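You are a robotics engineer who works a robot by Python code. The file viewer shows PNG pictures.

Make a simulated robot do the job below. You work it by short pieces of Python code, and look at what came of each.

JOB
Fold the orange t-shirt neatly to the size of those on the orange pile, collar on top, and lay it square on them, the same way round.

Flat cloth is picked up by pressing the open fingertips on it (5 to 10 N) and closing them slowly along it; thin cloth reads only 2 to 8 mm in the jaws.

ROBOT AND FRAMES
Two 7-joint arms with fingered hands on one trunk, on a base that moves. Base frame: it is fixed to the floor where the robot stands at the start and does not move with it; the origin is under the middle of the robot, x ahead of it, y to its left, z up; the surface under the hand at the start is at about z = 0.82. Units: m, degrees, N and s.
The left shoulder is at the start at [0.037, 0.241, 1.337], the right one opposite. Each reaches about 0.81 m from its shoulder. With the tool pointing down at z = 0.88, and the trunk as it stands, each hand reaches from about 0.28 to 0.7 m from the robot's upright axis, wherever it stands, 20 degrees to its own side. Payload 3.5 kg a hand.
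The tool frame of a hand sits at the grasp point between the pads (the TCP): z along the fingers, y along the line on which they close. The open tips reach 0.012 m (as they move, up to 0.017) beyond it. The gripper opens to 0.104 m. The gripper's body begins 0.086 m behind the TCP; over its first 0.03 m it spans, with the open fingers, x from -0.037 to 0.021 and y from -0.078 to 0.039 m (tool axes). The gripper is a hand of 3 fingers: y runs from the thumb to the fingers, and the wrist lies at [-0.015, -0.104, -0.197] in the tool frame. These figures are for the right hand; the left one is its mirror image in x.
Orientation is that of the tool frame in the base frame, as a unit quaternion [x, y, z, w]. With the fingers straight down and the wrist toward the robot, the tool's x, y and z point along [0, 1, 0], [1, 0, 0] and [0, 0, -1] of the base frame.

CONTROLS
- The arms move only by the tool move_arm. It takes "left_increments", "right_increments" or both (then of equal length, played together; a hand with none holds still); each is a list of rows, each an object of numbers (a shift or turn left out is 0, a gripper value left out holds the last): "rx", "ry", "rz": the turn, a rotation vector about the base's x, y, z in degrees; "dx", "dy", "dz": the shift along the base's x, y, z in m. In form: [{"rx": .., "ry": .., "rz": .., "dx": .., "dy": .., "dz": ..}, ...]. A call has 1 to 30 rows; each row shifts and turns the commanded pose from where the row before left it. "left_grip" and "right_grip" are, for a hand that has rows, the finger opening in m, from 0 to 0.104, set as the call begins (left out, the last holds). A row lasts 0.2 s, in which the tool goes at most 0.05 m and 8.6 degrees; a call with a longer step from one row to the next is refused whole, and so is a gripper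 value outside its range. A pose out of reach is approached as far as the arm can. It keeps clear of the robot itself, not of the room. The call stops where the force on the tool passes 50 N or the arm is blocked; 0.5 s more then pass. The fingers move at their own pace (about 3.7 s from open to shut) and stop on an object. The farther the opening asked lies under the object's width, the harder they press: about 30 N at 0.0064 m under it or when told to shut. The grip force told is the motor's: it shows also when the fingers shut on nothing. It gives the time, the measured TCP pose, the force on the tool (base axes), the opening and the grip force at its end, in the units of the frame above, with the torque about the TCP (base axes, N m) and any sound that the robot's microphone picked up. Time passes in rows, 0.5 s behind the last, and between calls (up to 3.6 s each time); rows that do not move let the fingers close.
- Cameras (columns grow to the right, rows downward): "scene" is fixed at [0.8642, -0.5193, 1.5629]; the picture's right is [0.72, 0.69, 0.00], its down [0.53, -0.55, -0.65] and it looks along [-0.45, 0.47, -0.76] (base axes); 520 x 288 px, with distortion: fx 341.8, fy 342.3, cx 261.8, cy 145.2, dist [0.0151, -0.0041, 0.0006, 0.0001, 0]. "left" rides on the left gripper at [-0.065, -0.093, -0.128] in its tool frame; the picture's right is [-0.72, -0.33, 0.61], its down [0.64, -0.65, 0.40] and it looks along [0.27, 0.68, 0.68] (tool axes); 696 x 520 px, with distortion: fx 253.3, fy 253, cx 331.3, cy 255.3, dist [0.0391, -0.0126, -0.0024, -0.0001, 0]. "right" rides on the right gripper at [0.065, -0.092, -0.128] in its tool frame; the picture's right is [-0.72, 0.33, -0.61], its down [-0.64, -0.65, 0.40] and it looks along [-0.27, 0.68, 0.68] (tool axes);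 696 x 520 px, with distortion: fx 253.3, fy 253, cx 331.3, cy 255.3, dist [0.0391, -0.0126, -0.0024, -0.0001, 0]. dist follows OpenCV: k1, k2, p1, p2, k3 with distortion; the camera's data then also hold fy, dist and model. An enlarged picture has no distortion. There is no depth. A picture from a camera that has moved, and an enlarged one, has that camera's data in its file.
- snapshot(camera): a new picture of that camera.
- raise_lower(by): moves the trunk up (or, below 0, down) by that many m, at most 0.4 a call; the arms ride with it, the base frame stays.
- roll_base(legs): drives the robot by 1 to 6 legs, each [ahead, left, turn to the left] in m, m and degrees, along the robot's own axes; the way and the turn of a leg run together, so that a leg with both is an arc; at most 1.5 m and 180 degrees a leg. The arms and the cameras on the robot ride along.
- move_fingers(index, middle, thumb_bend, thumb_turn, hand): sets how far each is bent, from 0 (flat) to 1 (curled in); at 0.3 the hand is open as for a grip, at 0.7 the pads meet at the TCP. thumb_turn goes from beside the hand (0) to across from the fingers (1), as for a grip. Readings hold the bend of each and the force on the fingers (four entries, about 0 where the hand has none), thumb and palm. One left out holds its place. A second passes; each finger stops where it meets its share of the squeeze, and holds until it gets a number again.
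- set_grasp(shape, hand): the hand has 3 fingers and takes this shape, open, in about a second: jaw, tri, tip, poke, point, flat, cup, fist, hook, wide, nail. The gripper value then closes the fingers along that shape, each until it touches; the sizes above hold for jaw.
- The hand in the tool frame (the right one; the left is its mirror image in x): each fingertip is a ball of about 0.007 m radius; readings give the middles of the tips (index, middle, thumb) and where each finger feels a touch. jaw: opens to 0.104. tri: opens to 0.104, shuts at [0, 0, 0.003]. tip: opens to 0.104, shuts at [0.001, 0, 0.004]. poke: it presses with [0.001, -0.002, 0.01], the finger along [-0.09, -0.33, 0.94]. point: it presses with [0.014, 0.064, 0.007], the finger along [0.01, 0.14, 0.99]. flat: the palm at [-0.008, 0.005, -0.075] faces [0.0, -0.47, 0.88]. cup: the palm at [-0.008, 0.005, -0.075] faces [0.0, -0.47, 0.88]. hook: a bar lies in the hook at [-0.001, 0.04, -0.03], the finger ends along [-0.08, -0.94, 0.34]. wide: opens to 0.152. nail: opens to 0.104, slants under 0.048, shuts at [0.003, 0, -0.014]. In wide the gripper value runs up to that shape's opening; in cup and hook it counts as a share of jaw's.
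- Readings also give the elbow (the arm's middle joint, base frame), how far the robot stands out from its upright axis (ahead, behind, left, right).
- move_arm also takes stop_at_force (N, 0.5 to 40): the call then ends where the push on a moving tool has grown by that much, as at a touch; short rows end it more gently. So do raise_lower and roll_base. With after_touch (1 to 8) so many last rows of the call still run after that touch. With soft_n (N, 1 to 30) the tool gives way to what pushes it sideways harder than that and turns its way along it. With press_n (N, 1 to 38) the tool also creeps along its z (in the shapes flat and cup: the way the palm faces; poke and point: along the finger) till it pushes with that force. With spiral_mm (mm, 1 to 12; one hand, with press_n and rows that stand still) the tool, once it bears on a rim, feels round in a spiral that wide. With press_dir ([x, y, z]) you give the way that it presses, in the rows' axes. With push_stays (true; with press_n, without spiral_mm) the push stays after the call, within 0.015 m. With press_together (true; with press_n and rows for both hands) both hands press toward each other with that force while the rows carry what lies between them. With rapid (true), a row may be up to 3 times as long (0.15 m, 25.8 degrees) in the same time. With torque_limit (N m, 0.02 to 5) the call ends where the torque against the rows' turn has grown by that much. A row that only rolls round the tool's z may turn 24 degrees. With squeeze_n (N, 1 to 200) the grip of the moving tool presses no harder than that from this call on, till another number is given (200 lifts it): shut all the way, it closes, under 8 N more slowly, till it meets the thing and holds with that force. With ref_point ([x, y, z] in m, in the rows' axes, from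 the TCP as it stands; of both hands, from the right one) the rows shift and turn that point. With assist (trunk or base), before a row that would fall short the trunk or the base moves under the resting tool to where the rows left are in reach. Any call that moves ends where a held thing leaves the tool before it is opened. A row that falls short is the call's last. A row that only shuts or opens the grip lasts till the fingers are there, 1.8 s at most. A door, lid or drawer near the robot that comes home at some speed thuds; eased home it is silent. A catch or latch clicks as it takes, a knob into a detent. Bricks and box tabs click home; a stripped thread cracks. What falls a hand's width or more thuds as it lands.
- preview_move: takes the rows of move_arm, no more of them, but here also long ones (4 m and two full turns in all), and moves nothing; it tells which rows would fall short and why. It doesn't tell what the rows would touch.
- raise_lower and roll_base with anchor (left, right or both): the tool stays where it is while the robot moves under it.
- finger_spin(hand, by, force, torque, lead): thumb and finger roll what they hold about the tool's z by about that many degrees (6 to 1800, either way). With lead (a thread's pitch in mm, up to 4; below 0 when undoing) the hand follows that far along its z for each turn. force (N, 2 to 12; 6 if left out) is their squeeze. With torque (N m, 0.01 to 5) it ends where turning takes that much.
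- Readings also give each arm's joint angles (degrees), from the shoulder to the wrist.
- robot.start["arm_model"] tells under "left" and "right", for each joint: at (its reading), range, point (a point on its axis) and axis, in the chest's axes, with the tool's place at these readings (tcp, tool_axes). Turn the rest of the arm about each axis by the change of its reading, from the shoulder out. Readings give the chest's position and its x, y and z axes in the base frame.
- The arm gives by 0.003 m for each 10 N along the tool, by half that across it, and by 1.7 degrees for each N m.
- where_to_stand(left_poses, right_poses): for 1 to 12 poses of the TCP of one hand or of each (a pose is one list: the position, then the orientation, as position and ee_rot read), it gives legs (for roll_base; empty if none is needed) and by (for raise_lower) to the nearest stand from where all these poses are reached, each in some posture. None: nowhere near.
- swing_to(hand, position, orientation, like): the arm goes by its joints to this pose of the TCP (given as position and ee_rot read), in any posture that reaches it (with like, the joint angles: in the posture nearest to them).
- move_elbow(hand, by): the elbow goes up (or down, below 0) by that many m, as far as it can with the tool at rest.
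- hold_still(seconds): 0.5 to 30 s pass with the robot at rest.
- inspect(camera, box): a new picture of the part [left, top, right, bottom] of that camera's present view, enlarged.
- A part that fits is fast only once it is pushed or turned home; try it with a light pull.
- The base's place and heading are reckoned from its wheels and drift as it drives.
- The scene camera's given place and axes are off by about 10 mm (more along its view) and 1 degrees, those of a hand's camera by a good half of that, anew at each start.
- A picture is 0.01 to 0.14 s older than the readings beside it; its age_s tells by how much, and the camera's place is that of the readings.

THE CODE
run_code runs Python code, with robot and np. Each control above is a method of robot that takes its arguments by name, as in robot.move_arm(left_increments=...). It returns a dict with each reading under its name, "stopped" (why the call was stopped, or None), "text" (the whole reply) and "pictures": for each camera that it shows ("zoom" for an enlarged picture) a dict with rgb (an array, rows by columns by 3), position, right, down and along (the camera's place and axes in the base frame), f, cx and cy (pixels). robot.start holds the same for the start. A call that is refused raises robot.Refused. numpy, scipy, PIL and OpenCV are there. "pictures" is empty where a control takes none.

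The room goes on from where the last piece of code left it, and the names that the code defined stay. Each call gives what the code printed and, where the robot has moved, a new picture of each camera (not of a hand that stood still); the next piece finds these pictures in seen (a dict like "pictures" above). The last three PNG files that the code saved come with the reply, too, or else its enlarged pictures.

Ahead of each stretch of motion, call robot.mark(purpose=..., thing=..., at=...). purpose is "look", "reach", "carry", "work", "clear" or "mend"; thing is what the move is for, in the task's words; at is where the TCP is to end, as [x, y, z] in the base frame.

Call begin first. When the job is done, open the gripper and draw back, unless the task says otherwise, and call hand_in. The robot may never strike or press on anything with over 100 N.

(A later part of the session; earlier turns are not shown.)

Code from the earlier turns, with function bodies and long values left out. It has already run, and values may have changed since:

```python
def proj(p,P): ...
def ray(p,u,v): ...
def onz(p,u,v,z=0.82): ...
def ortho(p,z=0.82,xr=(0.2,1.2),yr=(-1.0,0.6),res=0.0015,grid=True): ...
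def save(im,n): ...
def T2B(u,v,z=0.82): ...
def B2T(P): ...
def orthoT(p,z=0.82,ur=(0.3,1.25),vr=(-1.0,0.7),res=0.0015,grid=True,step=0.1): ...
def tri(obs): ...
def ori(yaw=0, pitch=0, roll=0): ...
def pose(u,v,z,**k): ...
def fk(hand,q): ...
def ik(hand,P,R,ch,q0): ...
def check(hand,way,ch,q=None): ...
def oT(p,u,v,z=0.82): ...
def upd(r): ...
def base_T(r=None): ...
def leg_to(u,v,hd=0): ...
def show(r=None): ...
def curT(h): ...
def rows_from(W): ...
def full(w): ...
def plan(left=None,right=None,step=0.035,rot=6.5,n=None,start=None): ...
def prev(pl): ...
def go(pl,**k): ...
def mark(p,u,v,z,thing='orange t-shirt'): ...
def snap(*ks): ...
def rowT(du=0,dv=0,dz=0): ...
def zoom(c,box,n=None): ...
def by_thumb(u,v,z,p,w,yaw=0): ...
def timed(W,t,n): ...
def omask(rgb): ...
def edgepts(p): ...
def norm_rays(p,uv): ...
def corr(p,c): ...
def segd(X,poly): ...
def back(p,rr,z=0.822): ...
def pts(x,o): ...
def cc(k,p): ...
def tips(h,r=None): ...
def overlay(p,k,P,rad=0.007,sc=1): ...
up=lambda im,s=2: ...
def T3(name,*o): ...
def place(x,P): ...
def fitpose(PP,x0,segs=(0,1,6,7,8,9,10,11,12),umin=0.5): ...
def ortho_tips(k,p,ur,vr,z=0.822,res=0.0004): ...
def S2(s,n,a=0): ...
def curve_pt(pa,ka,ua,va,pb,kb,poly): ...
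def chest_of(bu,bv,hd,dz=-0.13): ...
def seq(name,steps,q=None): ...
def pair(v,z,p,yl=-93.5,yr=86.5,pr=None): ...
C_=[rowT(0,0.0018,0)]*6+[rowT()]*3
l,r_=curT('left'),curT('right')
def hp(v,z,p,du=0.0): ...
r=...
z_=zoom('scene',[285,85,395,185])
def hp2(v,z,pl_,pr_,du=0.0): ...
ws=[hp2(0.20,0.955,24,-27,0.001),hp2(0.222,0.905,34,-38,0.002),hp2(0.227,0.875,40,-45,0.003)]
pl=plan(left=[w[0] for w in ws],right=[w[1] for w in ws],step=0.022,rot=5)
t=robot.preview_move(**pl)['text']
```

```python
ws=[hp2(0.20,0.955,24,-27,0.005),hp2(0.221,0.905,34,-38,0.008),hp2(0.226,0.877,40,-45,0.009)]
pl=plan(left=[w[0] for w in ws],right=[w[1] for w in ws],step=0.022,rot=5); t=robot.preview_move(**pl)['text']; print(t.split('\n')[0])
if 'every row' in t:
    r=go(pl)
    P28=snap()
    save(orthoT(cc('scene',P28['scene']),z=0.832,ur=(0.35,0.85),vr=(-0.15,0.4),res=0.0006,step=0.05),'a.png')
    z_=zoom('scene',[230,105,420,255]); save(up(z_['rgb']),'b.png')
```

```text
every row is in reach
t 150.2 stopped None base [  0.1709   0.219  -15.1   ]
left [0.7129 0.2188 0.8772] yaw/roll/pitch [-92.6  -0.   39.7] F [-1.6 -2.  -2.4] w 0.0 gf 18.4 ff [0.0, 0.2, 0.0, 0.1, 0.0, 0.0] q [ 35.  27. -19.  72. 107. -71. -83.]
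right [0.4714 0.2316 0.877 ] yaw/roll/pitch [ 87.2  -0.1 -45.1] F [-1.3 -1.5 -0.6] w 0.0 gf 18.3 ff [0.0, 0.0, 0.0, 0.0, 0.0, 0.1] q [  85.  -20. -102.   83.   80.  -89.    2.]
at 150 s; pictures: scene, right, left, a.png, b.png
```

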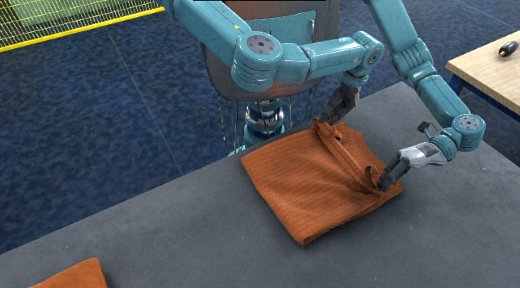

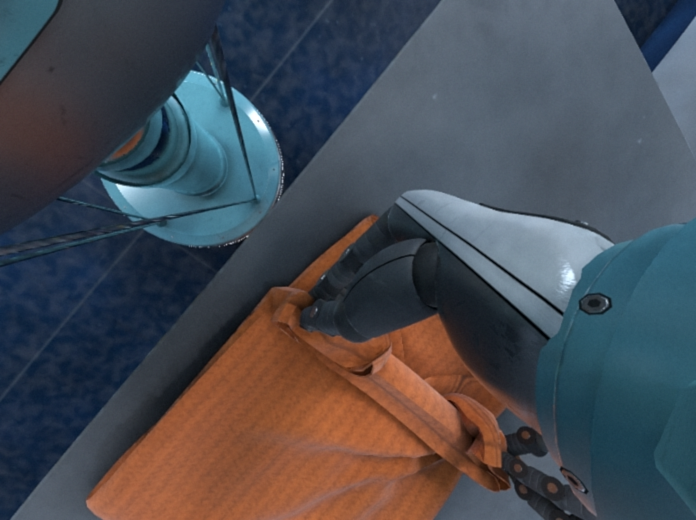

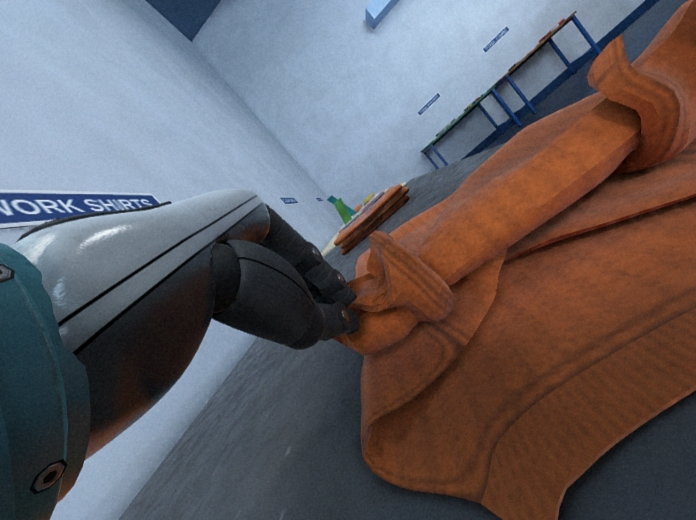

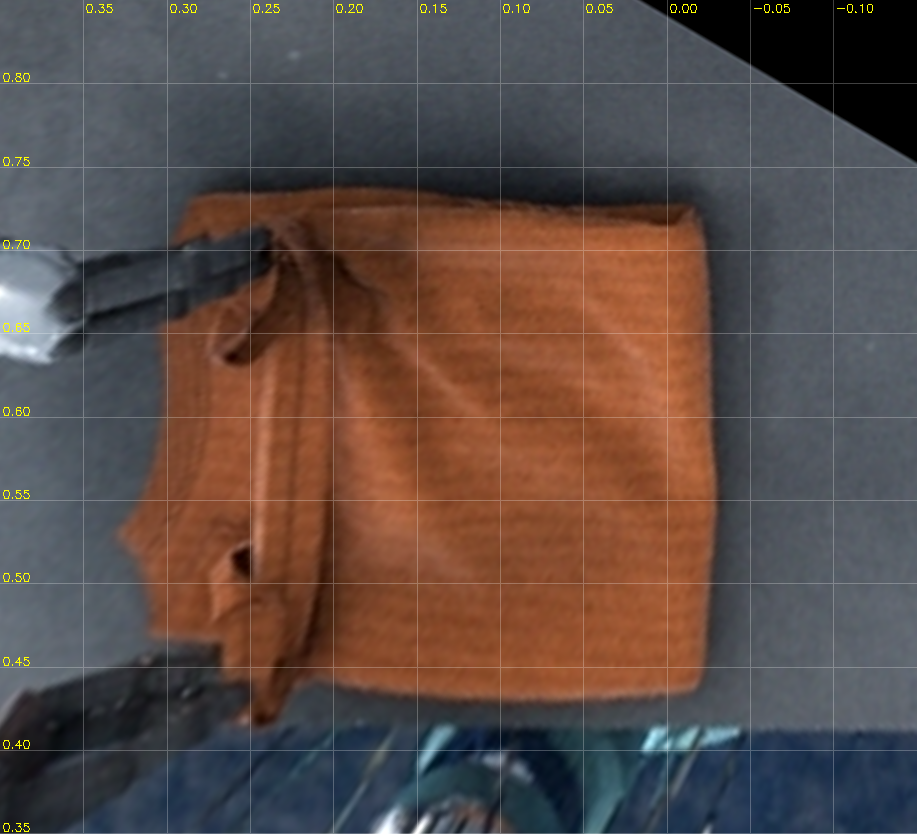

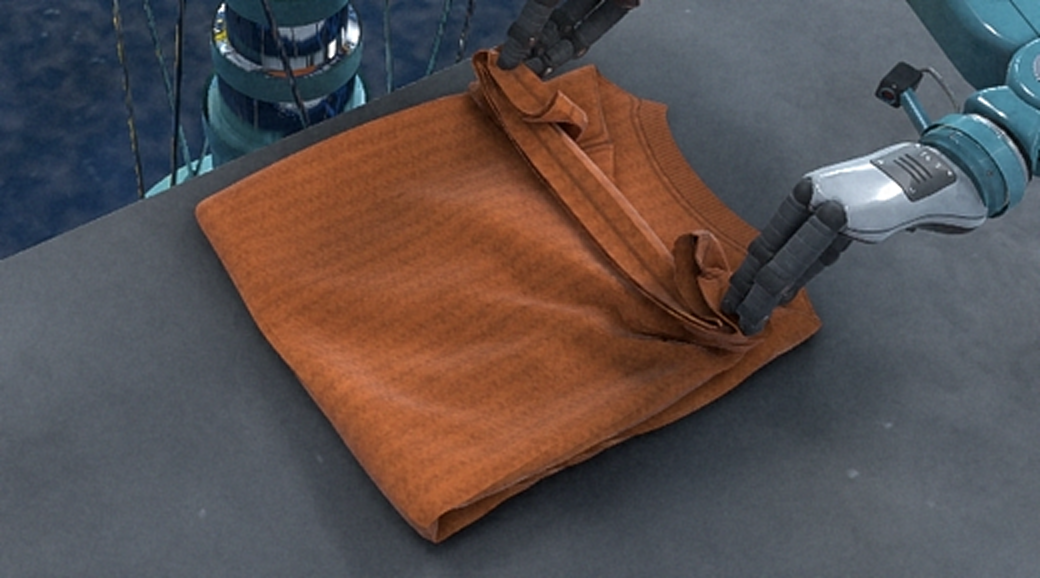

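```python
mark('clear',0.715,0.30,0.92)
W={'left':np.array([curT('left'),full((0.711,0.222,0.874,-93,43)),full((0.712,0.255,0.868,-93,43)),full((0.714,0.285,0.868,-93,36)),full((0.712,0.295,0.92,-93,20))]),
   'right':np.array([curT('right'),full((0.475,0.235,0.876,87,-44)),full((0.478,0.265,0.868,87,-32)),full((0.48,0.295,0.866,87,-16)),full((0.48,0.305,0.92,87,-5))])}
pl=timed(W,[0,4,7,10,13],13); t=robot.preview_move(**pl)['text']; print(t.split('\n')[0])
if 'every row' in t:
    r=go(pl,left_grip=0.026,right_grip=0.026)
    P29=snap()
    save(orthoT(cc('scene',P29['scene']),z=0.832,ur=(0.35,0.85),vr=(-0.15,0.4),res=0.0006,step=0.05),'a.png')
    z_=zoom('scene',[230,105,420,255]); save(up(z_['rgb']),'b.png')
```

```text
every row is in reach
t 153.4 stopped None base [  0.1709   0.219  -15.1   ]
left [0.7115 0.2951 0.9198] yaw/roll/pitch [-93.1  -0.3  20. ] F [-0.4 -0.8 -1.3] w 0.0253 gf 0.1 ff [0.0, 0.0, 0.1, 0.0, 0.0, 0.0] q [ 39.  41. -22.  86.  98. -76. -63.]
right [0.4798 0.3048 0.9198] yaw/roll/pitch [87.   0.1 -4.7] F [-0.3  0.  -0.5] w 0.0285 gf 0.0 ff [0.0, 0.0, 0.0, 0.1, 0.0, 0.0] q [ 76.  -4. -87. 101.  70. -66.   0.]
at 153 s; pictures: scene, right, left, a.png, b.png
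```

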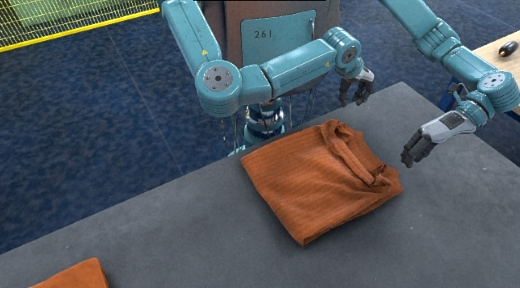

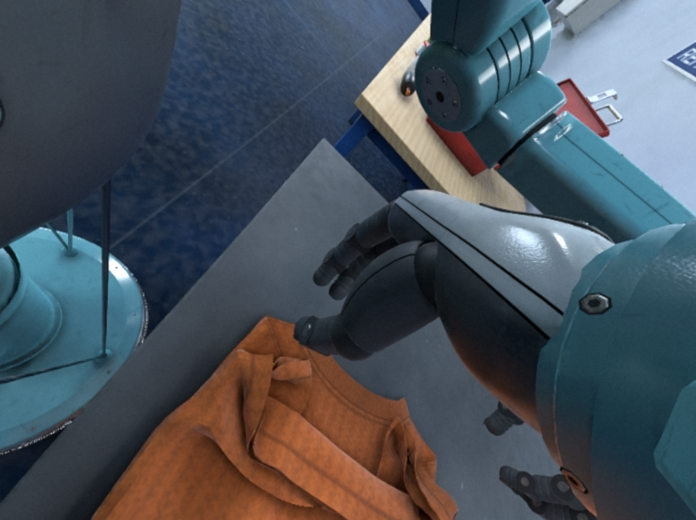

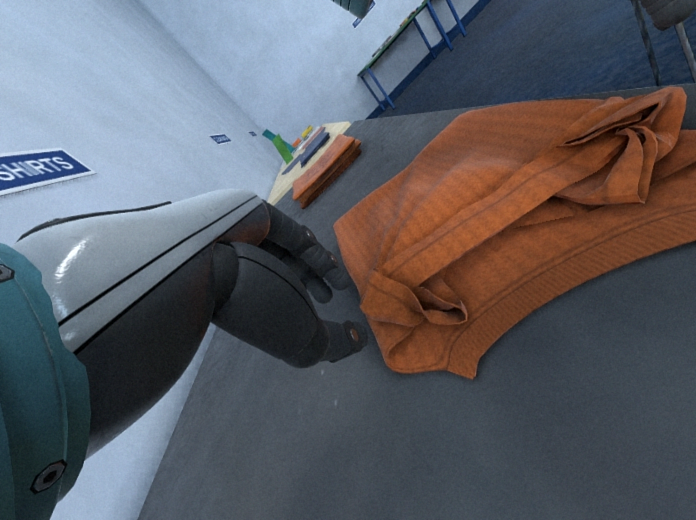

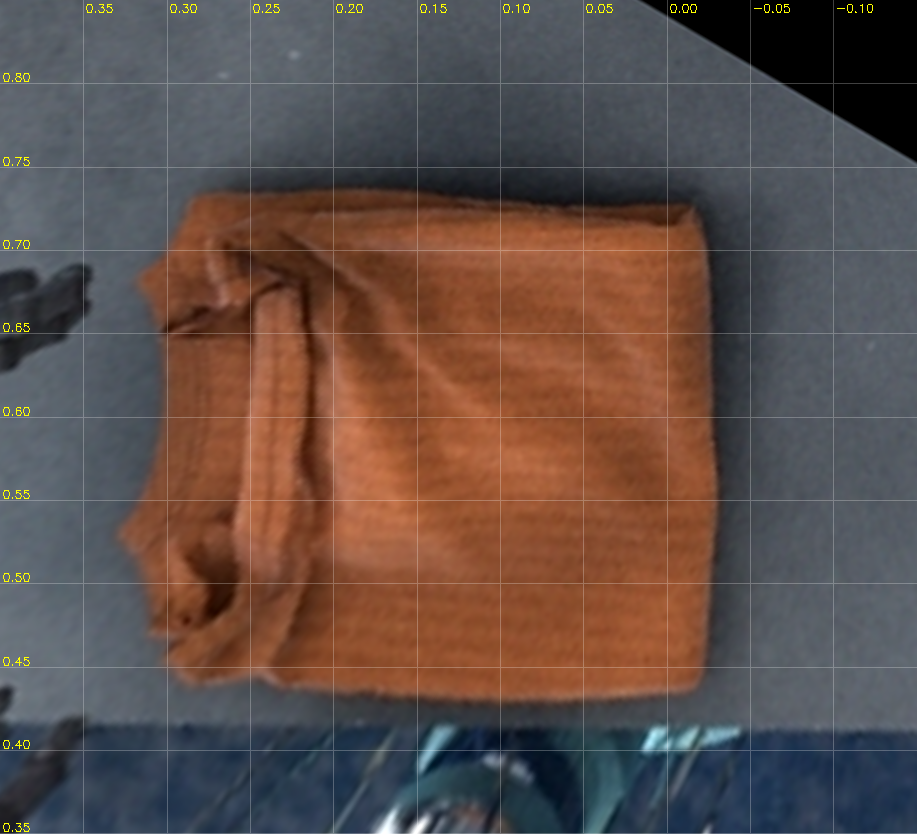

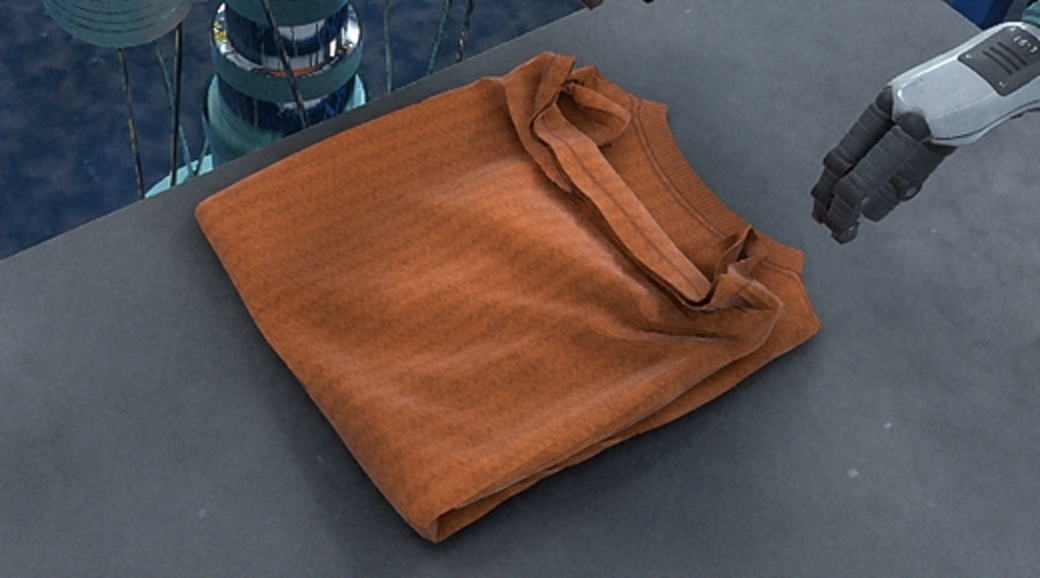

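```python
def pr(uc,v,z,pl_,pr_,yaw=0,sp=0.109):
    a=np.radians(yaw)
    return (uc+sp*np.cos(a),v+sp*np.sin(a),z,-90+yaw,pl_),(uc-sp*np.cos(a),v-sp*np.sin(a),z,90+yaw,pr_)
b0=(0.171,0.219,-15,-0.13); b1=(0.171,0.219,-15,0.07)
q=seq('pick',[(b0,*pr(0.581,-0.006,0.838,-8,8)),(b0,*pr(0.581,0.03,0.95,0,0)),(b0,*pr(0.581,0.06,1.06,0,0)),(b1,*pr(0.581,0.06,1.26,0,0))])
for bu,bv,hd in [(0.20,-0.55,-18),(0.20,-0.48,-18)]:
    A=(bu,bv,hd,0.07); B=(bu,bv,hd,-0.13); Bm=(bu,bv+0.12,hd,-0.13)
    seq(str((bu,bv,hd)),[(A,*pr(0.683,-0.75,1.26,0,0,-2)),(A,*pr(0.683,-0.75,1.22,0,0,-2)),(A,*pr(0.683,-0.66,1.13,5,-5,-2)),(A,*pr(0.683,-0.60,1.07,10,-10,-2)),(B,*pr(0.683,-0.60,1.07,10,-10,-2)),(B,*pr(0.683,-0.5,0.97,22,-22,-2)),(B,*pr(0.683,-0.42,0.895,40,-45,-2)),(Bm,*pr(0.683,-0.42,0.895,40,-45,-2))],dict(q))
```

```text
-- pick
(0.171, 0.219, -15, -0.13) | l [71, -7, -69, 42, 71, -61, -34] e0/0 el[0.55, 0.3, 1.09] | r [50, 54, -68, 112, 99, -58, -65] e0/0 el[0.26, -0.29, 1.07]
(0.171, 0.219, -15, -0.13) | l [77, 11, -69, 72, 78, -65, -21] e0/0 el[0.59, 0.39, 1.11] | r [69, 50, -69, 126, 95, -68, -36] e0/0 el[0.31, -0.29, 1.11]
(0.171, 0.219, -15, -0.13) | l [90, 17, -69, 79, 89, -71, -16] e0/0 el[0.61, 0.41, 1.18] | r [87, 44, -67, 127, 108, -73, -23] e0/0 el[0.36, -0.28, 1.17]
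(0.171, 0.219, -15, 0.07) | l [88, 12, -72, 65, 94, -70, -25] e0/0 el[0.57, 0.4, 1.4] | r [84, 42, -70, 118, 110, -73, -31] e0/0 el[0.33, -0.26, 1.38]
-- (0.2, -0.55, -18)
(0.2, -0.55, -18, 0.07) | l [94, -9, -63, 11, 95, -74, -56] e6/2 el[0.56, -0.49, 1.43] | r [86, 34, -72, 95, 113, -78, -45] e0/0 el[0.37, -1.01, 1.39]
(0.2, -0.55, -18, 0.07) | l [90, -10, -62, 11, 92, -71, -58] e5/2 el[0.56, -0.49, 1.41] | r [82, 35, -74, 96, 110, -75, -47] e0/0 el[0.36, -1.01, 1.37]
(0.2, -0.55, -18, 0.07) | l [82, -4, -54, 2, 95, -73, -79] e13/4 el[0.58, -0.46, 1.37] | r [75, 21, -82, 95, 93, -67, -37] e0/0 el[0.4, -0.95, 1.33]
(0.2, -0.55, -18, 0.07) | l [75, 4, -48, 2, 98, -74, -92] e16/5 el[0.59, -0.42, 1.34] | r [71, 8, -87, 86, 83, -65, -32] e0/0 el[0.42, -0.89, 1.3]
(0.2, -0.55, -18, -0.13) | l [80, 35, -53, 79, 98, -75, -37] e0/0 el[0.63, -0.28, 1.15] | r [100, 10, -79, 99, 102, -75, -16] e0/0 el[0.48, -0.92, 1.23]
(0.2, -0.55, -18, -0.13) | l [53, 47, -36, 81, 109, -70, -61] e0/0 el[0.57, -0.2, 1.07] | r [96, -16, -91, 79, 91, -74, -11] e0/0 el[0.5, -0.78, 1.2]
(0.2, -0.55, -18, -0.13) | l [37, 41, -14, 57, 119, -85, -92] e0/0 el[0.54, -0.21, 1.02] | r [77, -23, -90, 75, 67, -83, -8] e57/18 el[0.48, -0.74, 1.11]
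(0.2, -0.43000000000000005, -18, -0.13) | l [39, 29, -16, 64, 109, -74, -84] e0/0 el[0.54, -0.14, 0.99] | r [78, -23, -90, 68, 69, -96, -15] e6/2 el[0.48, -0.62, 1.12]
-- (0.2, -0.48, -18)
(0.2, -0.48, -18, 0.07) | l [94, -15, -62, 11, 91, -65, -52] e25/8 el[0.55, -0.45, 1.43] | r [87, 41, -73, 91, 117, -83, -56] e0/0 el[0.34, -0.96, 1.39]
(0.2, -0.48, -18, 0.07) | l [89, -15, -60, 11, 87, -62, -54] e24/7 el[0.55, -0.45, 1.41] | r [83, 42, -74, 91, 114, -79, -58] e0/0 el[0.33, -0.97, 1.37]
(0.2, -0.48, -18, 0.07) | l [80, -6, -57, 12, 93, -65, -68] e0/0 el[0.57, -0.41, 1.36] | r [75, 30, -81, 95, 98, -69, -46] e0/0 el[0.37, -0.92, 1.33]
(0.2, -0.48, -18, 0.07) | l [65, 11, -54, 38, 93, -61, -67] e0/0 el[0.58, -0.32, 1.29] | r [71, 19, -85, 91, 86, -66, -38] e0/0 el[0.4, -0.87, 1.3]
(0.2, -0.48, -18, -0.13) | l [84, 24, -57, 70, 95, -72, -35] e0/0 el[0.64, -0.26, 1.16] | r [99, 21, -78, 104, 105, -77, -23] e0/0 el[0.45, -0.9, 1.22]
(0.2, -0.48, -18, -0.13) | l [58, 40, -41, 80, 103, -65, -56] e0/0 el[0.59, -0.17, 1.07] | r [96, -3, -92, 92, 92, -74, -12] e0/0 el[0.49, -0.78, 1.2]
(0.2, -0.48, -18, -0.13) | l [38, 35, -16, 63, 115, -77, -87] e0/0 el[0.54, -0.16, 1.0] | r [78, -23, -90, 72, 68, -91, -12] e27/9 el[0.48, -0.67, 1.12]
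(0.2, -0.36, -18, -0.13) | l [43, 22, -20, 63, 104, -69, -82] e0/0 el[0.55, -0.11, 0.99] | r [88, -13, -99, 79, 80, -89, -13] e0/0 el[0.49, -0.61, 1.15]
at 153 s; pictures: none, as the robot has not moved
```

```python
for dz in (-0.13,-0.06):
    b1=(0.171,0.219,-15,dz)
    q=seq('pick',[(b0,*pr(0.581,-0.006,0.838,-8,8)),(b0,*pr(0.581,0.03,0.95,5,0)),(b0,*pr(0.581,0.04,1.08,20,-5)),(b1,*pr(0.581,0.04,1.26,32,-10))])
    for bu,bv,hd in [(0.21,-0.44,-18),(0.21,-0.42,-22)]:
        A=(bu,bv,hd,dz)
        seq(str(A),[(A,*pr(0.683,-0.745,1.26,35,-10,-2)),(A,*pr(0.683,-0.745,1.22,35,-10,-2)),(A,*pr(0.683,-0.60,1.07,35,-25,-2)),(A,*pr(0.683,-0.5,0.97,36,-33,-2)),(A,*pr(0.683,-0.425,0.895,38,-40,-2))],dict(q))
```

```text
-- pick
(0.171, 0.219, -15, -0.13) | l [71, -7, -69, 42, 71, -61, -34] e0/0 el[0.55, 0.3, 1.09] | r [50, 54, -68, 112, 99, -58, -65] e0/0 el[0.26, -0.29, 1.07]
(0.171, 0.219, -15, -0.13) | l [74, 13, -66, 76, 78, -62, -23] e0/0 el[0.59, 0.4, 1.1] | r [69, 50, -69, 126, 95, -68, -36] e0/0 el[0.31, -0.29, 1.11]
(0.171, 0.219, -15, -0.13) | l [78, 21, -56, 87, 87, -60, -20] e0/0 el[0.6, 0.44, 1.12] | r [94, 45, -69, 125, 111, -77, -23] e0/0 el[0.36, -0.28, 1.2]
(0.171, 0.219, -15, -0.13) | l [92, 19, -47, 82, 96, -63, -16] e0/0 el[0.61, 0.43, 1.2] | r [122, 34, -68, 103, 133, -93, -21] e0/0 el[0.37, -0.24, 1.33]
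-- (0.21, -0.44, -18, -0.13)
(0.21, -0.44, -18, -0.13) | l [105, -7, -48, 24, 106, -62, -50] e0/0 el[0.61, -0.38, 1.27] | r [127, 38, -83, 81, 134, -101, -49] e0/0 el[0.37, -0.91, 1.33]
(0.21, -0.44, -18, -0.13) | l [98, -3, -52, 36, 106, -57, -47] e0/0 el[0.63, -0.36, 1.23] | r [123, 41, -85, 88, 132, -96, -49] e0/0 el[0.36, -0.93, 1.32]
(0.21, -0.44, -18, -0.13) | l [68, 24, -44, 76, 102, -56, -46] e0/0 el[0.63, -0.21, 1.08] | r [113, 20, -92, 104, 110, -79, -22] e0/0 el[0.45, -0.85, 1.29]
(0.21, -0.44, -18, -0.13) | l [48, 31, -29, 79, 105, -63, -64] e0/0 el[0.58, -0.16, 1.02] | r [103, -3, -98, 93, 96, -78, -10] e0/0 el[0.5, -0.74, 1.23]
(0.21, -0.44, -18, -0.13) | l [37, 32, -18, 70, 109, -72, -81] e0/0 el[0.55, -0.14, 0.99] | r [85, -23, -97, 71, 80, -87, -12] e0/0 el[0.5, -0.64, 1.15]
-- (0.21, -0.42, -22, -0.13)
(0.21, -0.42, -22, -0.13) | l [103, -2, -48, 32, 103, -60, -44] e0/0 el[0.63, -0.37, 1.25] | r [126, 33, -85, 73, 134, -103, -55] e0/0 el[0.35, -0.89, 1.34]
(0.21, -0.42, -22, -0.13) | l [97, 1, -51, 41, 103, -56, -42] e0/0 el[0.64, -0.35, 1.22] | r [123, 36, -86, 81, 132, -97, -55] e0/0 el[0.35, -0.9, 1.32]
(0.21, -0.42, -22, -0.13) | l [66, 28, -42, 80, 100, -54, -43] e0/0 el[0.64, -0.2, 1.08] | r [113, 18, -92, 101, 111, -79, -28] e0/0 el[0.43, -0.84, 1.29]
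(0.21, -0.42, -22, -0.13) | l [45, 34, -27, 83, 104, -60, -61] e0/0 el[0.59, -0.14, 1.02] | r [102, -5, -97, 92, 96, -78, -15] e0/0 el[0.48, -0.73, 1.23]
(0.21, -0.42, -22, -0.13) | l [32, 34, -14, 75, 108, -70, -79] e0/0 el[0.55, -0.13, 0.99] | r [78, -23, -90, 71, 70, -94, -17] e0/0 el[0.48, -0.63, 1.12]
-- pick
(0.171, 0.219, -15, -0.13) | l [71, -7, -69, 42, 71, -61, -34] e0/0 el[0.55, 0.3, 1.09] | r [50, 54, -68, 112, 99, -58, -65] e0/0 el[0.26, -0.29, 1.07]
(0.171, 0.219, -15, -0.13) | l [74, 13, -66, 76, 78, -62, -23] e0/0 el[0.59, 0.4, 1.1] | r [69, 50, -69, 126, 95, -68, -36] e0/0 el[0.31, -0.29, 1.11]
(0.171, 0.219, -15, -0.13) | l [78, 21, -56, 87, 87, -60, -20] e0/0 el[0.6, 0.44, 1.12] | r [94, 45, -69, 125, 111, -77, -23] e0/0 el[0.36, -0.28, 1.2]
(0.171, 0.219, -15, -0.06) | l [81, 19, -48, 82, 94, -59, -23] e0/0 el[0.59, 0.44, 1.23] | r [112, 38, -71, 110, 125, -87, -24] e0/0 el[0.35, -0.25, 1.36]
-- (0.21, -0.44, -18, -0.06)
(0.21, -0.44, -18, -0.06) | l [97, -10, -45, 19, 106, -60, -60] e0/0 el[0.59, -0.39, 1.31] | r [115, 41, -83, 87, 128, -94, -51] e0/0 el[0.35, -0.92, 1.37]
(0.21, -0.44, -18, -0.06) | l [91, -6, -49, 27, 108, -56, -59] e0/0 el[0.6, -0.37, 1.27] | r [112, 43, -85, 92, 125, -90, -52] e0/0 el[0.35, -0.93, 1.35]
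(0.21, -0.44, -18, -0.06) | l [60, 19, -41, 65, 102, -57, -60] e0/0 el[0.6, -0.23, 1.13] | r [101, 20, -95, 103, 100, -75, -24] e0/0 el[0.44, -0.85, 1.31]
(0.21, -0.44, -18, -0.06) | l [45, 24, -28, 63, 105, -65, -79] e0/0 el[0.56, -0.18, 1.08] | r [88, -4, -99, 87, 85, -77, -14] e0/0 el[0.49, -0.73, 1.24]
(0.21, -0.44, -18, -0.06) | l [41, 24, -18, 45, 107, -77, -99] e0/0 el[0.55, -0.18, 1.07] | r [65, -23, -90, 60, 59, -89, -22] e1/0 el[0.45, -0.62, 1.14]
-- (0.21, -0.42, -22, -0.06)
(0.21, -0.42, -22, -0.06) | l [94, -4, -47, 29, 103, -57, -53] e0/0 el[0.62, -0.37, 1.29] | r [115, 36, -84, 80, 128, -96, -57] e0/0 el[0.34, -0.9, 1.37]
(0.21, -0.42, -22, -0.06) | l [89, -1, -49, 34, 104, -54, -53] e0/0 el[0.62, -0.36, 1.26] | r [112, 38, -86, 85, 126, -91, -58] e0/0 el[0.34, -0.91, 1.35]
(0.21, -0.42, -22, -0.06) | l [58, 23, -40, 69, 101, -54, -57] e0/0 el[0.61, -0.22, 1.12] | r [101, 17, -95, 99, 102, -76, -30] e0/0 el[0.42, -0.83, 1.31]
(0.21, -0.42, -22, -0.06) | l [41, 27, -25, 68, 104, -63, -76] e0/0 el[0.57, -0.17, 1.07] | r [88, -5, -99, 85, 85, -78, -19] e0/0 el[0.47, -0.72, 1.24]
(0.21, -0.42, -22, -0.06) | l [35, 26, -14, 52, 107, -74, -95] e0/0 el[0.55, -0.16, 1.05] | r [65, -23, -90, 61, 59, -89, -25] e3/1 el[0.44, -0.62, 1.14]
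at 153 s; pictures: none, as the robot has not moved
```

```python
mark('reach',0.688,-0.008,0.84)
pl=plan(left=[(0.70,0.12,0.925,-92,5),(0.688,-0.008,0.885,-91,-7)],right=[(0.477,0.13,0.925,88,2),(0.474,-0.006,0.885,89,7)],step=0.036); t=robot.preview_move(**pl)['text']; print(t.split('\n')[0])
if 'every row' in t:
    r=go(pl,left_grip=0.04,right_grip=0.04)
    P30=snap()
    save(np.hstack([ortho_tips(k,P30[k],(0.38,0.78),(-0.1,0.12),z=0.833,res=0.0006) for k in ('left','right','scene')]),'a.png')
    zoom('right',[190,220,540,520],'b.png'); zoom('left',[250,100,696,420],'c.png')
```

```text
every row is in reach
t 155.9 stopped None base [  0.1708   0.2191 -15.1   ]
left [ 0.6879 -0.008   0.8852] yaw/roll/pitch [-91.1  -0.1  -6.7] F [-0.5  1.1  0.2] w 0.038 gf 0.1 ff [0.0, 0.1, 0.0, 0.1, 0.1, 0.0] q [ 72.  -7. -60.  46.  66. -68. -34.]
right [ 0.4738 -0.0064  0.8852] yaw/roll/pitch [88.8 -0.1  6.7] F [0.  0.3 0.2] w 0.0409 gf 0.1 ff [0.0, 0.0, 0.0, 0.0, 0.1, 0.0] q [ 63.  56. -75. 115. 104. -58. -59.]
at 156 s; pictures: scene, right, left, a.png, b.png, c.png
```

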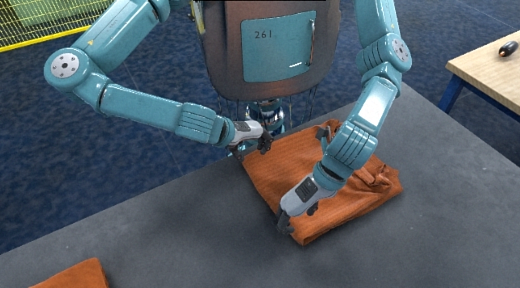

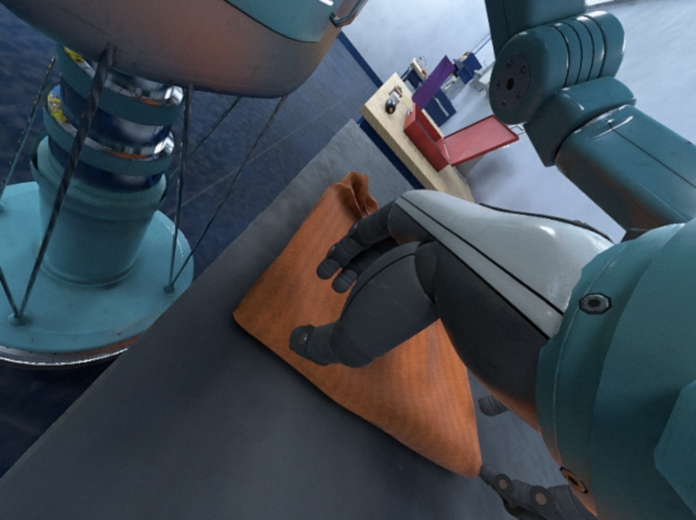

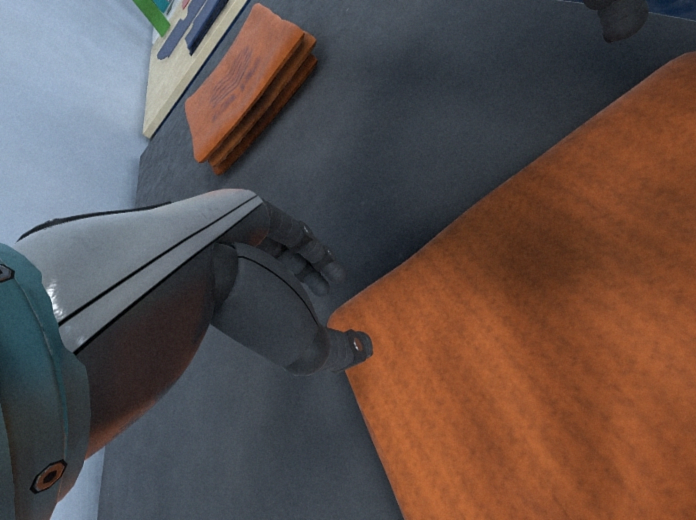

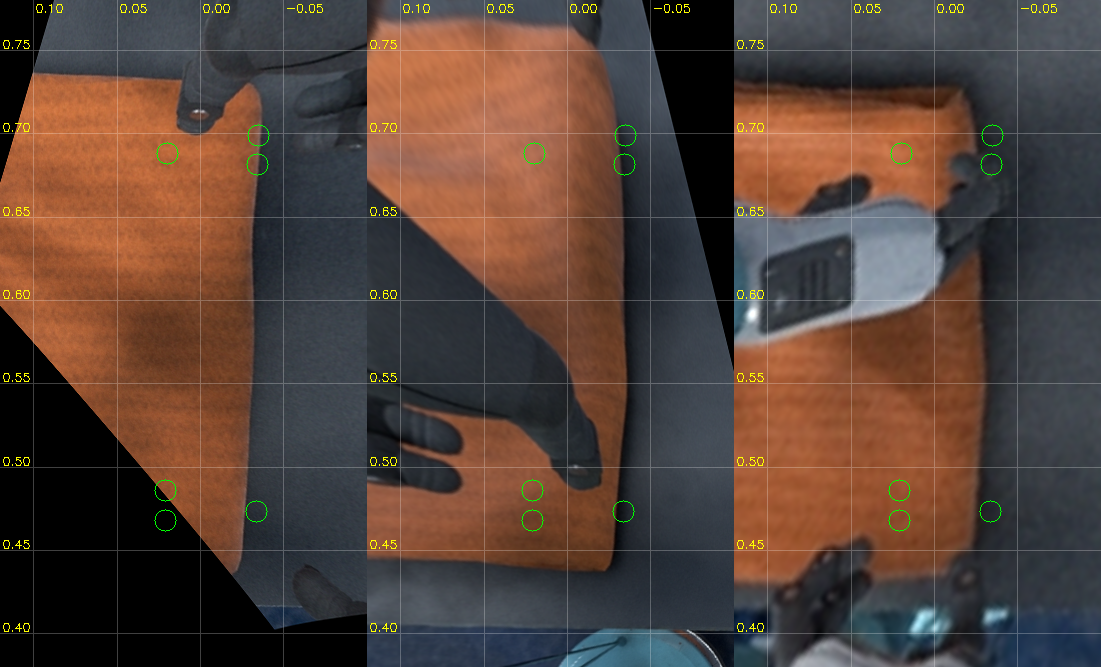

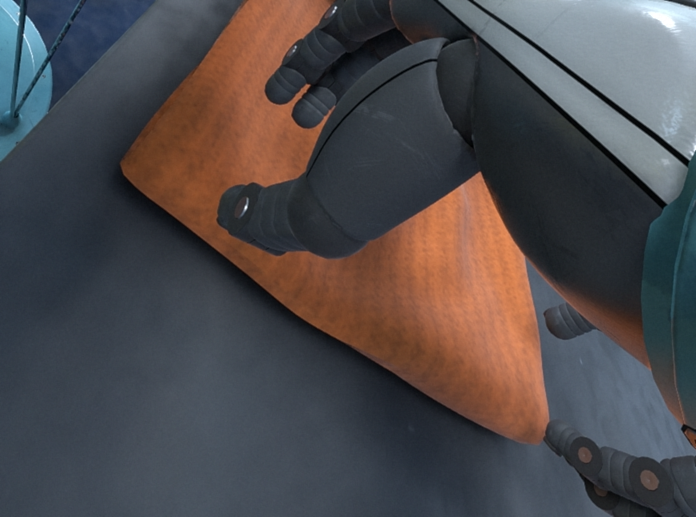

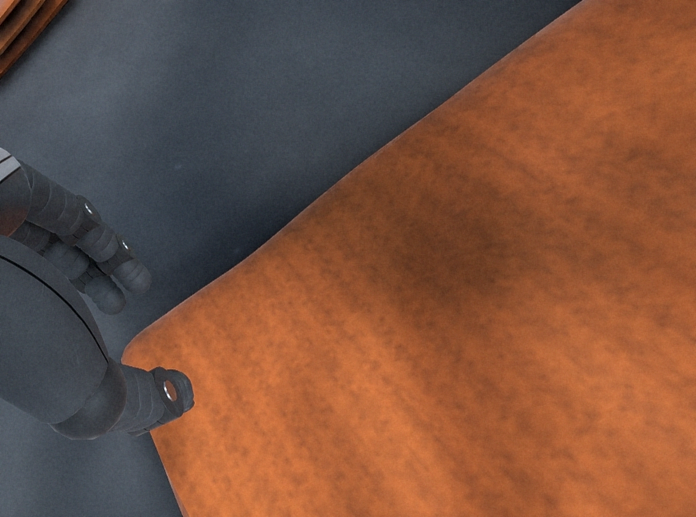

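```python
r=go(plan(left=[(0.688,-0.0175,0.868,-91,-9),(0.688,-0.0175,0.855,-91,-9)],right=[(0.474,-0.0145,0.868,89,10),(0.474,-0.0145,0.855,89,10)],step=0.014),left_grip=0.035,right_grip=0.035)
Z0=[rowT(0,0,-0.005),rowT(0,0,-0.003)]+[rowT()]*5
r=go(dict(left_increments=Z0,right_increments=Z0),press_n=6)
print(np.round(B2T(tips('left')),4),np.round(B2T(tips('right')),4))
zoom('left',[260,200,480,400],'a.png'); zoom('right',[210,220,540,500],'b.png');
```

```text
t 157.1 stopped None base [  0.1709   0.219  -15.1   ]
left [ 0.6884 -0.0183  0.8542] yaw/roll/pitch [-91.1   0.3  -9.1] F [0.1 0.5 0.4] w 0.0345 gf 0.1 ff [0.1, 0.0, 0.0, 0.0, 0.0, 0.0] q [ 76. -13. -69.  31.  75. -62. -40.]
right [ 0.4736 -0.0138  0.8539] yaw/roll/pitch [89.2  0.3  9.9] F [-0.3  0.2  0.7] w 0.0343 gf 0.0 ff [0.0, 0.0, 0.1, 0.0, 0.0, 0.0] q [ 58.  56. -75. 109. 108. -56. -69.]
t 158.8 stopped None base [  0.1709   0.219  -15.1   ]
left [ 0.6885 -0.0156  0.836 ] yaw/roll/pitch [-91.1   0.4  -9. ] F [ 0.4 -0.3  4. ] w 0.0345 gf 0.0 ff [2.0, 0.1, 0.1, 0.0, 0.1, 0.1] q [ 74. -14. -68.  27.  74. -60. -43.]
right [ 0.4745 -0.0125  0.8367] yaw/roll/pitch [89.2  0.2  9.8] F [-0.2 -0.3  4.8] w 0.0343 gf 0.0 ff [0.0, 0.0, 0.1, 0.0, 3.1, 0.0] q [ 56.  54. -76. 107. 107. -55. -70.]
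[[ 0.6818 -0.0388  0.829 ]
 [ 0.6993 -0.0402  0.8281]
 [ 0.6886  0.0095  0.8371]] [[ 0.4691  0.0123  0.8366]
 [ 0.4856  0.0124  0.8369]
 [ 0.4737 -0.0372  0.8293]]
at 160 s; pictures: scene, right, left, a.png, b.png
```

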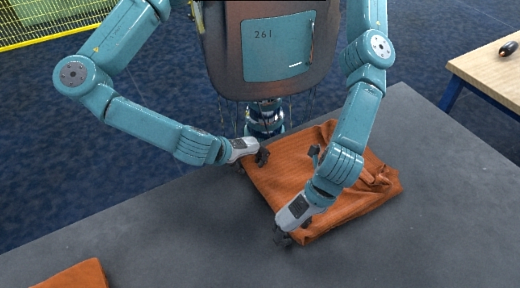

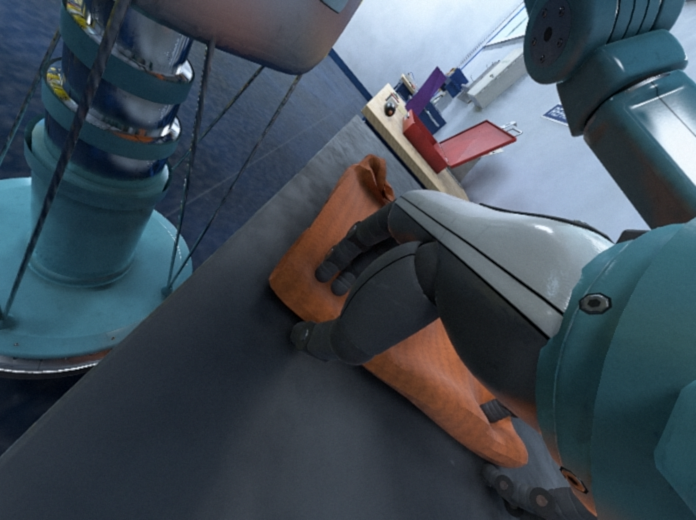

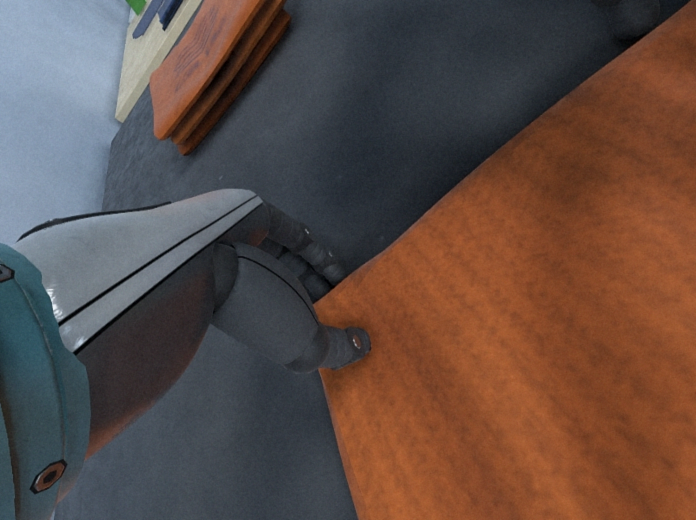

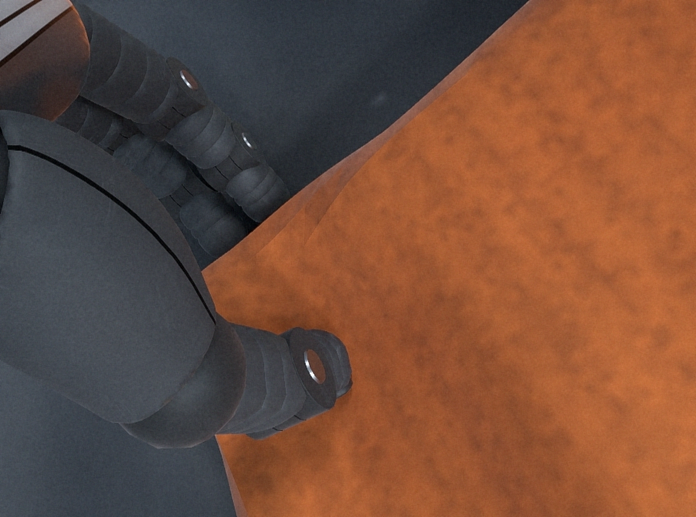

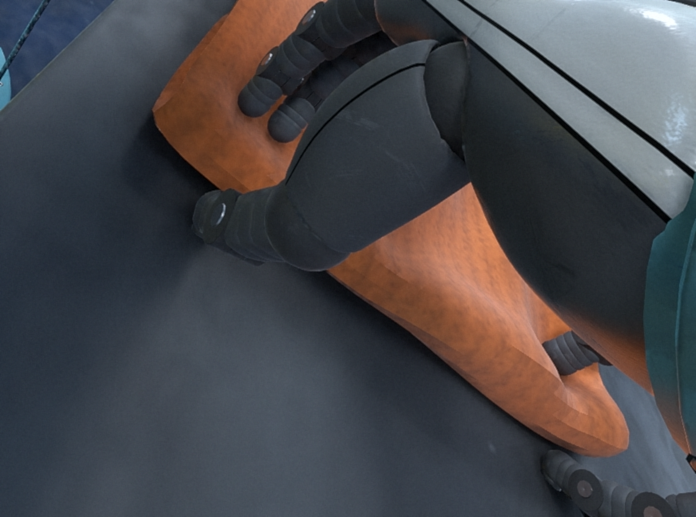

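```python
l,r_=curT('left'),curT('right')
W={'left':np.array([l,l+[0,0.011,0,0,-5,0],l+[0,0.011,0,0,-5,0]]),'right':np.array([r_,r_+[0,0.011,0,0,6,0],r_+[0,0.011,0,0,6,0]])}
pl=timed(W,[0,5,9],9); t=robot.preview_move(**pl)['text']; print(t.split('\n')[0])
if 'every row' in t:
    r=go(pl,press_n=5,left_grip=0.0,right_grip=0.0,squeeze_n=20)
    print(r['left_fingertips'],r['right_fingertips'])
    zoom('left',[260,200,480,400],'a.png'); zoom('right',[210,220,540,500],'b.png');
```

```text
every row is in reach
t 162.0 stopped None base [  0.1709   0.219  -15.1   ]
left [ 0.6883 -0.0046  0.8355] yaw/roll/pitch [-91.2   0.3 -14.2] F [-0.9 -0.4  5.7] w 0.0 gf 20.1 ff [0.0, 0.0, 0.1, 0.0, 0.1, 0.1] q [ 76. -18. -69.  20.  74. -63. -44.]
right [ 0.4753 -0.0009  0.8381] yaw/roll/pitch [89.1  0.1 16. ] F [1.1 0.1 5.2] w 0.0 gf 19.9 ff [0.0, 0.0, 0.0, 0.0, 0.0, 0.0] q [ 53.  54. -73. 105. 113. -54. -77.]
[[-0.0046, 0.0038, 0.0035], [0.011, 0.0049, 0.0036], [0.0004, -0.0124, 0.0035]] [[0.0059, 0.0037, 0.0038], [-0.011, 0.0047, 0.0043], [0.0003, -0.0139, 0.0043]]
at 162 s; pictures: scene, right, left, a.png, b.png
```

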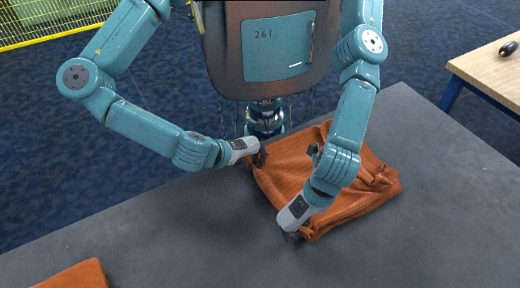

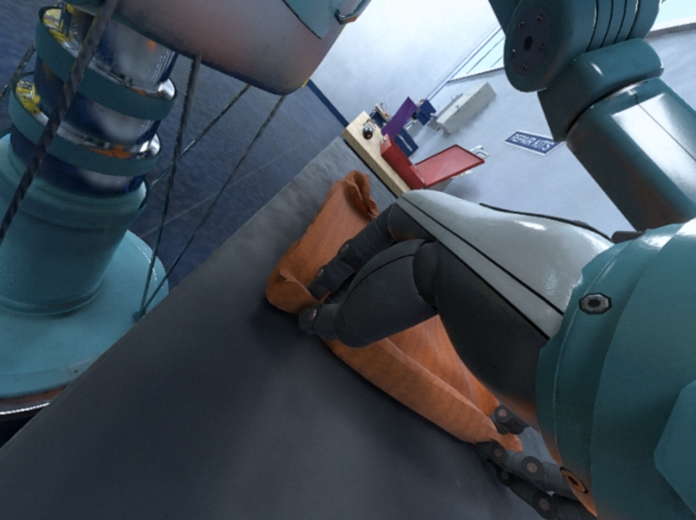

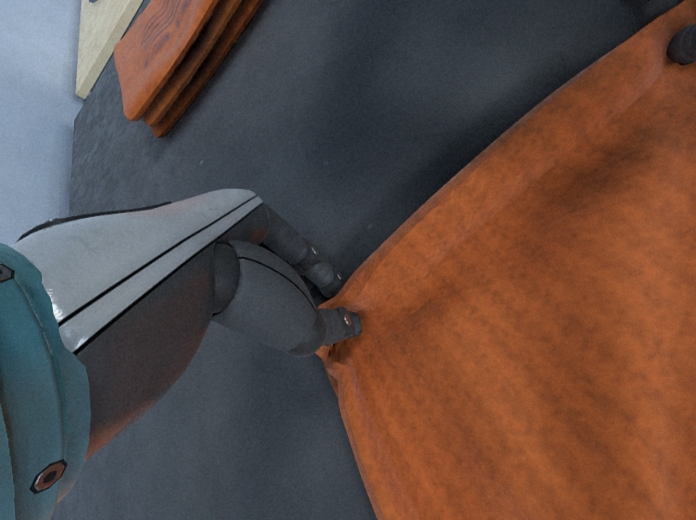

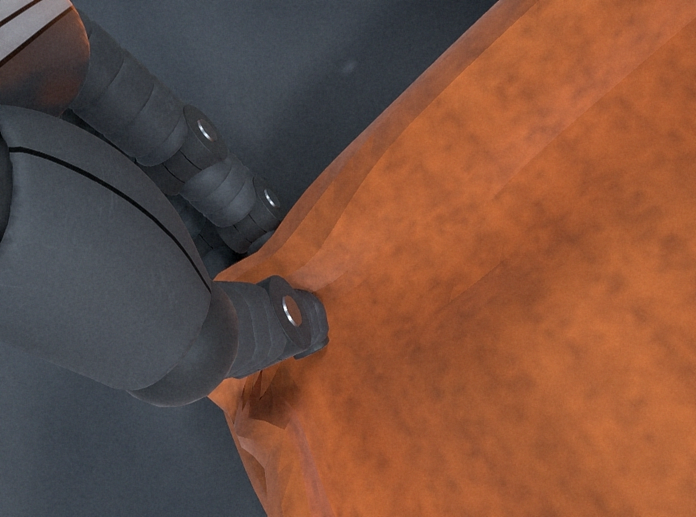

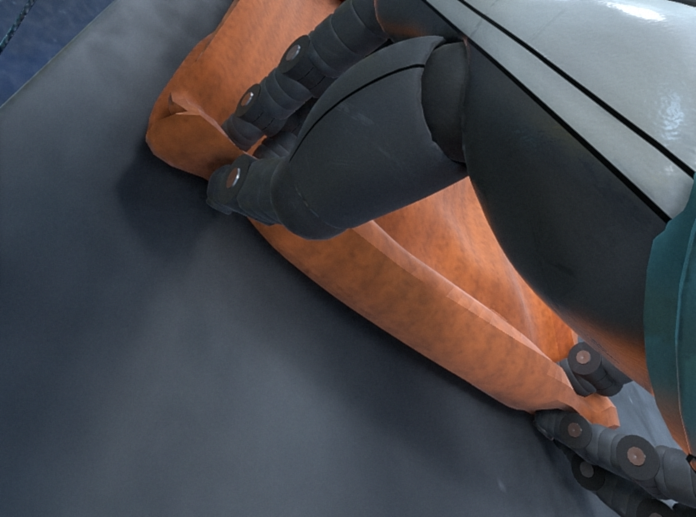

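```python
def pr(uc,v,z,pl_,pr_,yaw=0,sp=0.1075):
    a=np.radians(yaw)
    return (uc+sp*np.cos(a),v+sp*np.sin(a),z,-90+yaw,pl_),(uc-sp*np.cos(a),v-sp*np.sin(a),z,90+yaw,pr_)
def plan2(ws,**k): return plan(left=[w[0] for w in ws],right=[w[1] for w in ws],**k)
mark('carry',0.79,-0.42,0.895)
pl=plan2([pr(0.582,0.002,0.87,-11,13,-1),pr(0.582,0.025,0.95,-2,6,-1)],step=0.022); t=robot.preview_move(**pl)['text']; print(t.split('\n')[0])
if 'every row' in t:
    r=go(pl); print(r['left_fingertips'],r['right_fingertips'])
    z_=zoom('scene',[210,105,420,265]); save(up(z_['rgb']),'b.png')
```

```text
every row is in reach
t 164.1 stopped None base [  0.1709   0.219  -15.1   ]
left [0.6906 0.0231 0.9479] yaw/roll/pitch [-91.    0.1  -1.9] F [-1.3  0.1 -0.3] w 0.0 gf 19.8 ff [0.0, 0.1, 0.1, 0.0, 0.0, 0.0] q [ 83.   9. -76.  66.  86. -62. -24.]
right [0.4737 0.0269 0.9478] yaw/roll/pitch [89.1  0.3  6. ] F [ 0.7  0.1 -0.3] w 0.0 gf 20.3 ff [0.0, 0.0, 0.0, 0.1, 0.0, 0.1] q [ 70.  52. -72. 122. 103. -62. -44.]
[[-0.0058, 0.0033, 0.0039], [0.009, 0.0042, 0.0052], [-0.0001, -0.0128, 0.004]] [[0.0069, 0.0039, 0.0037], [-0.01, 0.0059, 0.0041], [0.0003, -0.0139, 0.0043]]
at 164 s; pictures: scene, right, left, b.png
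```

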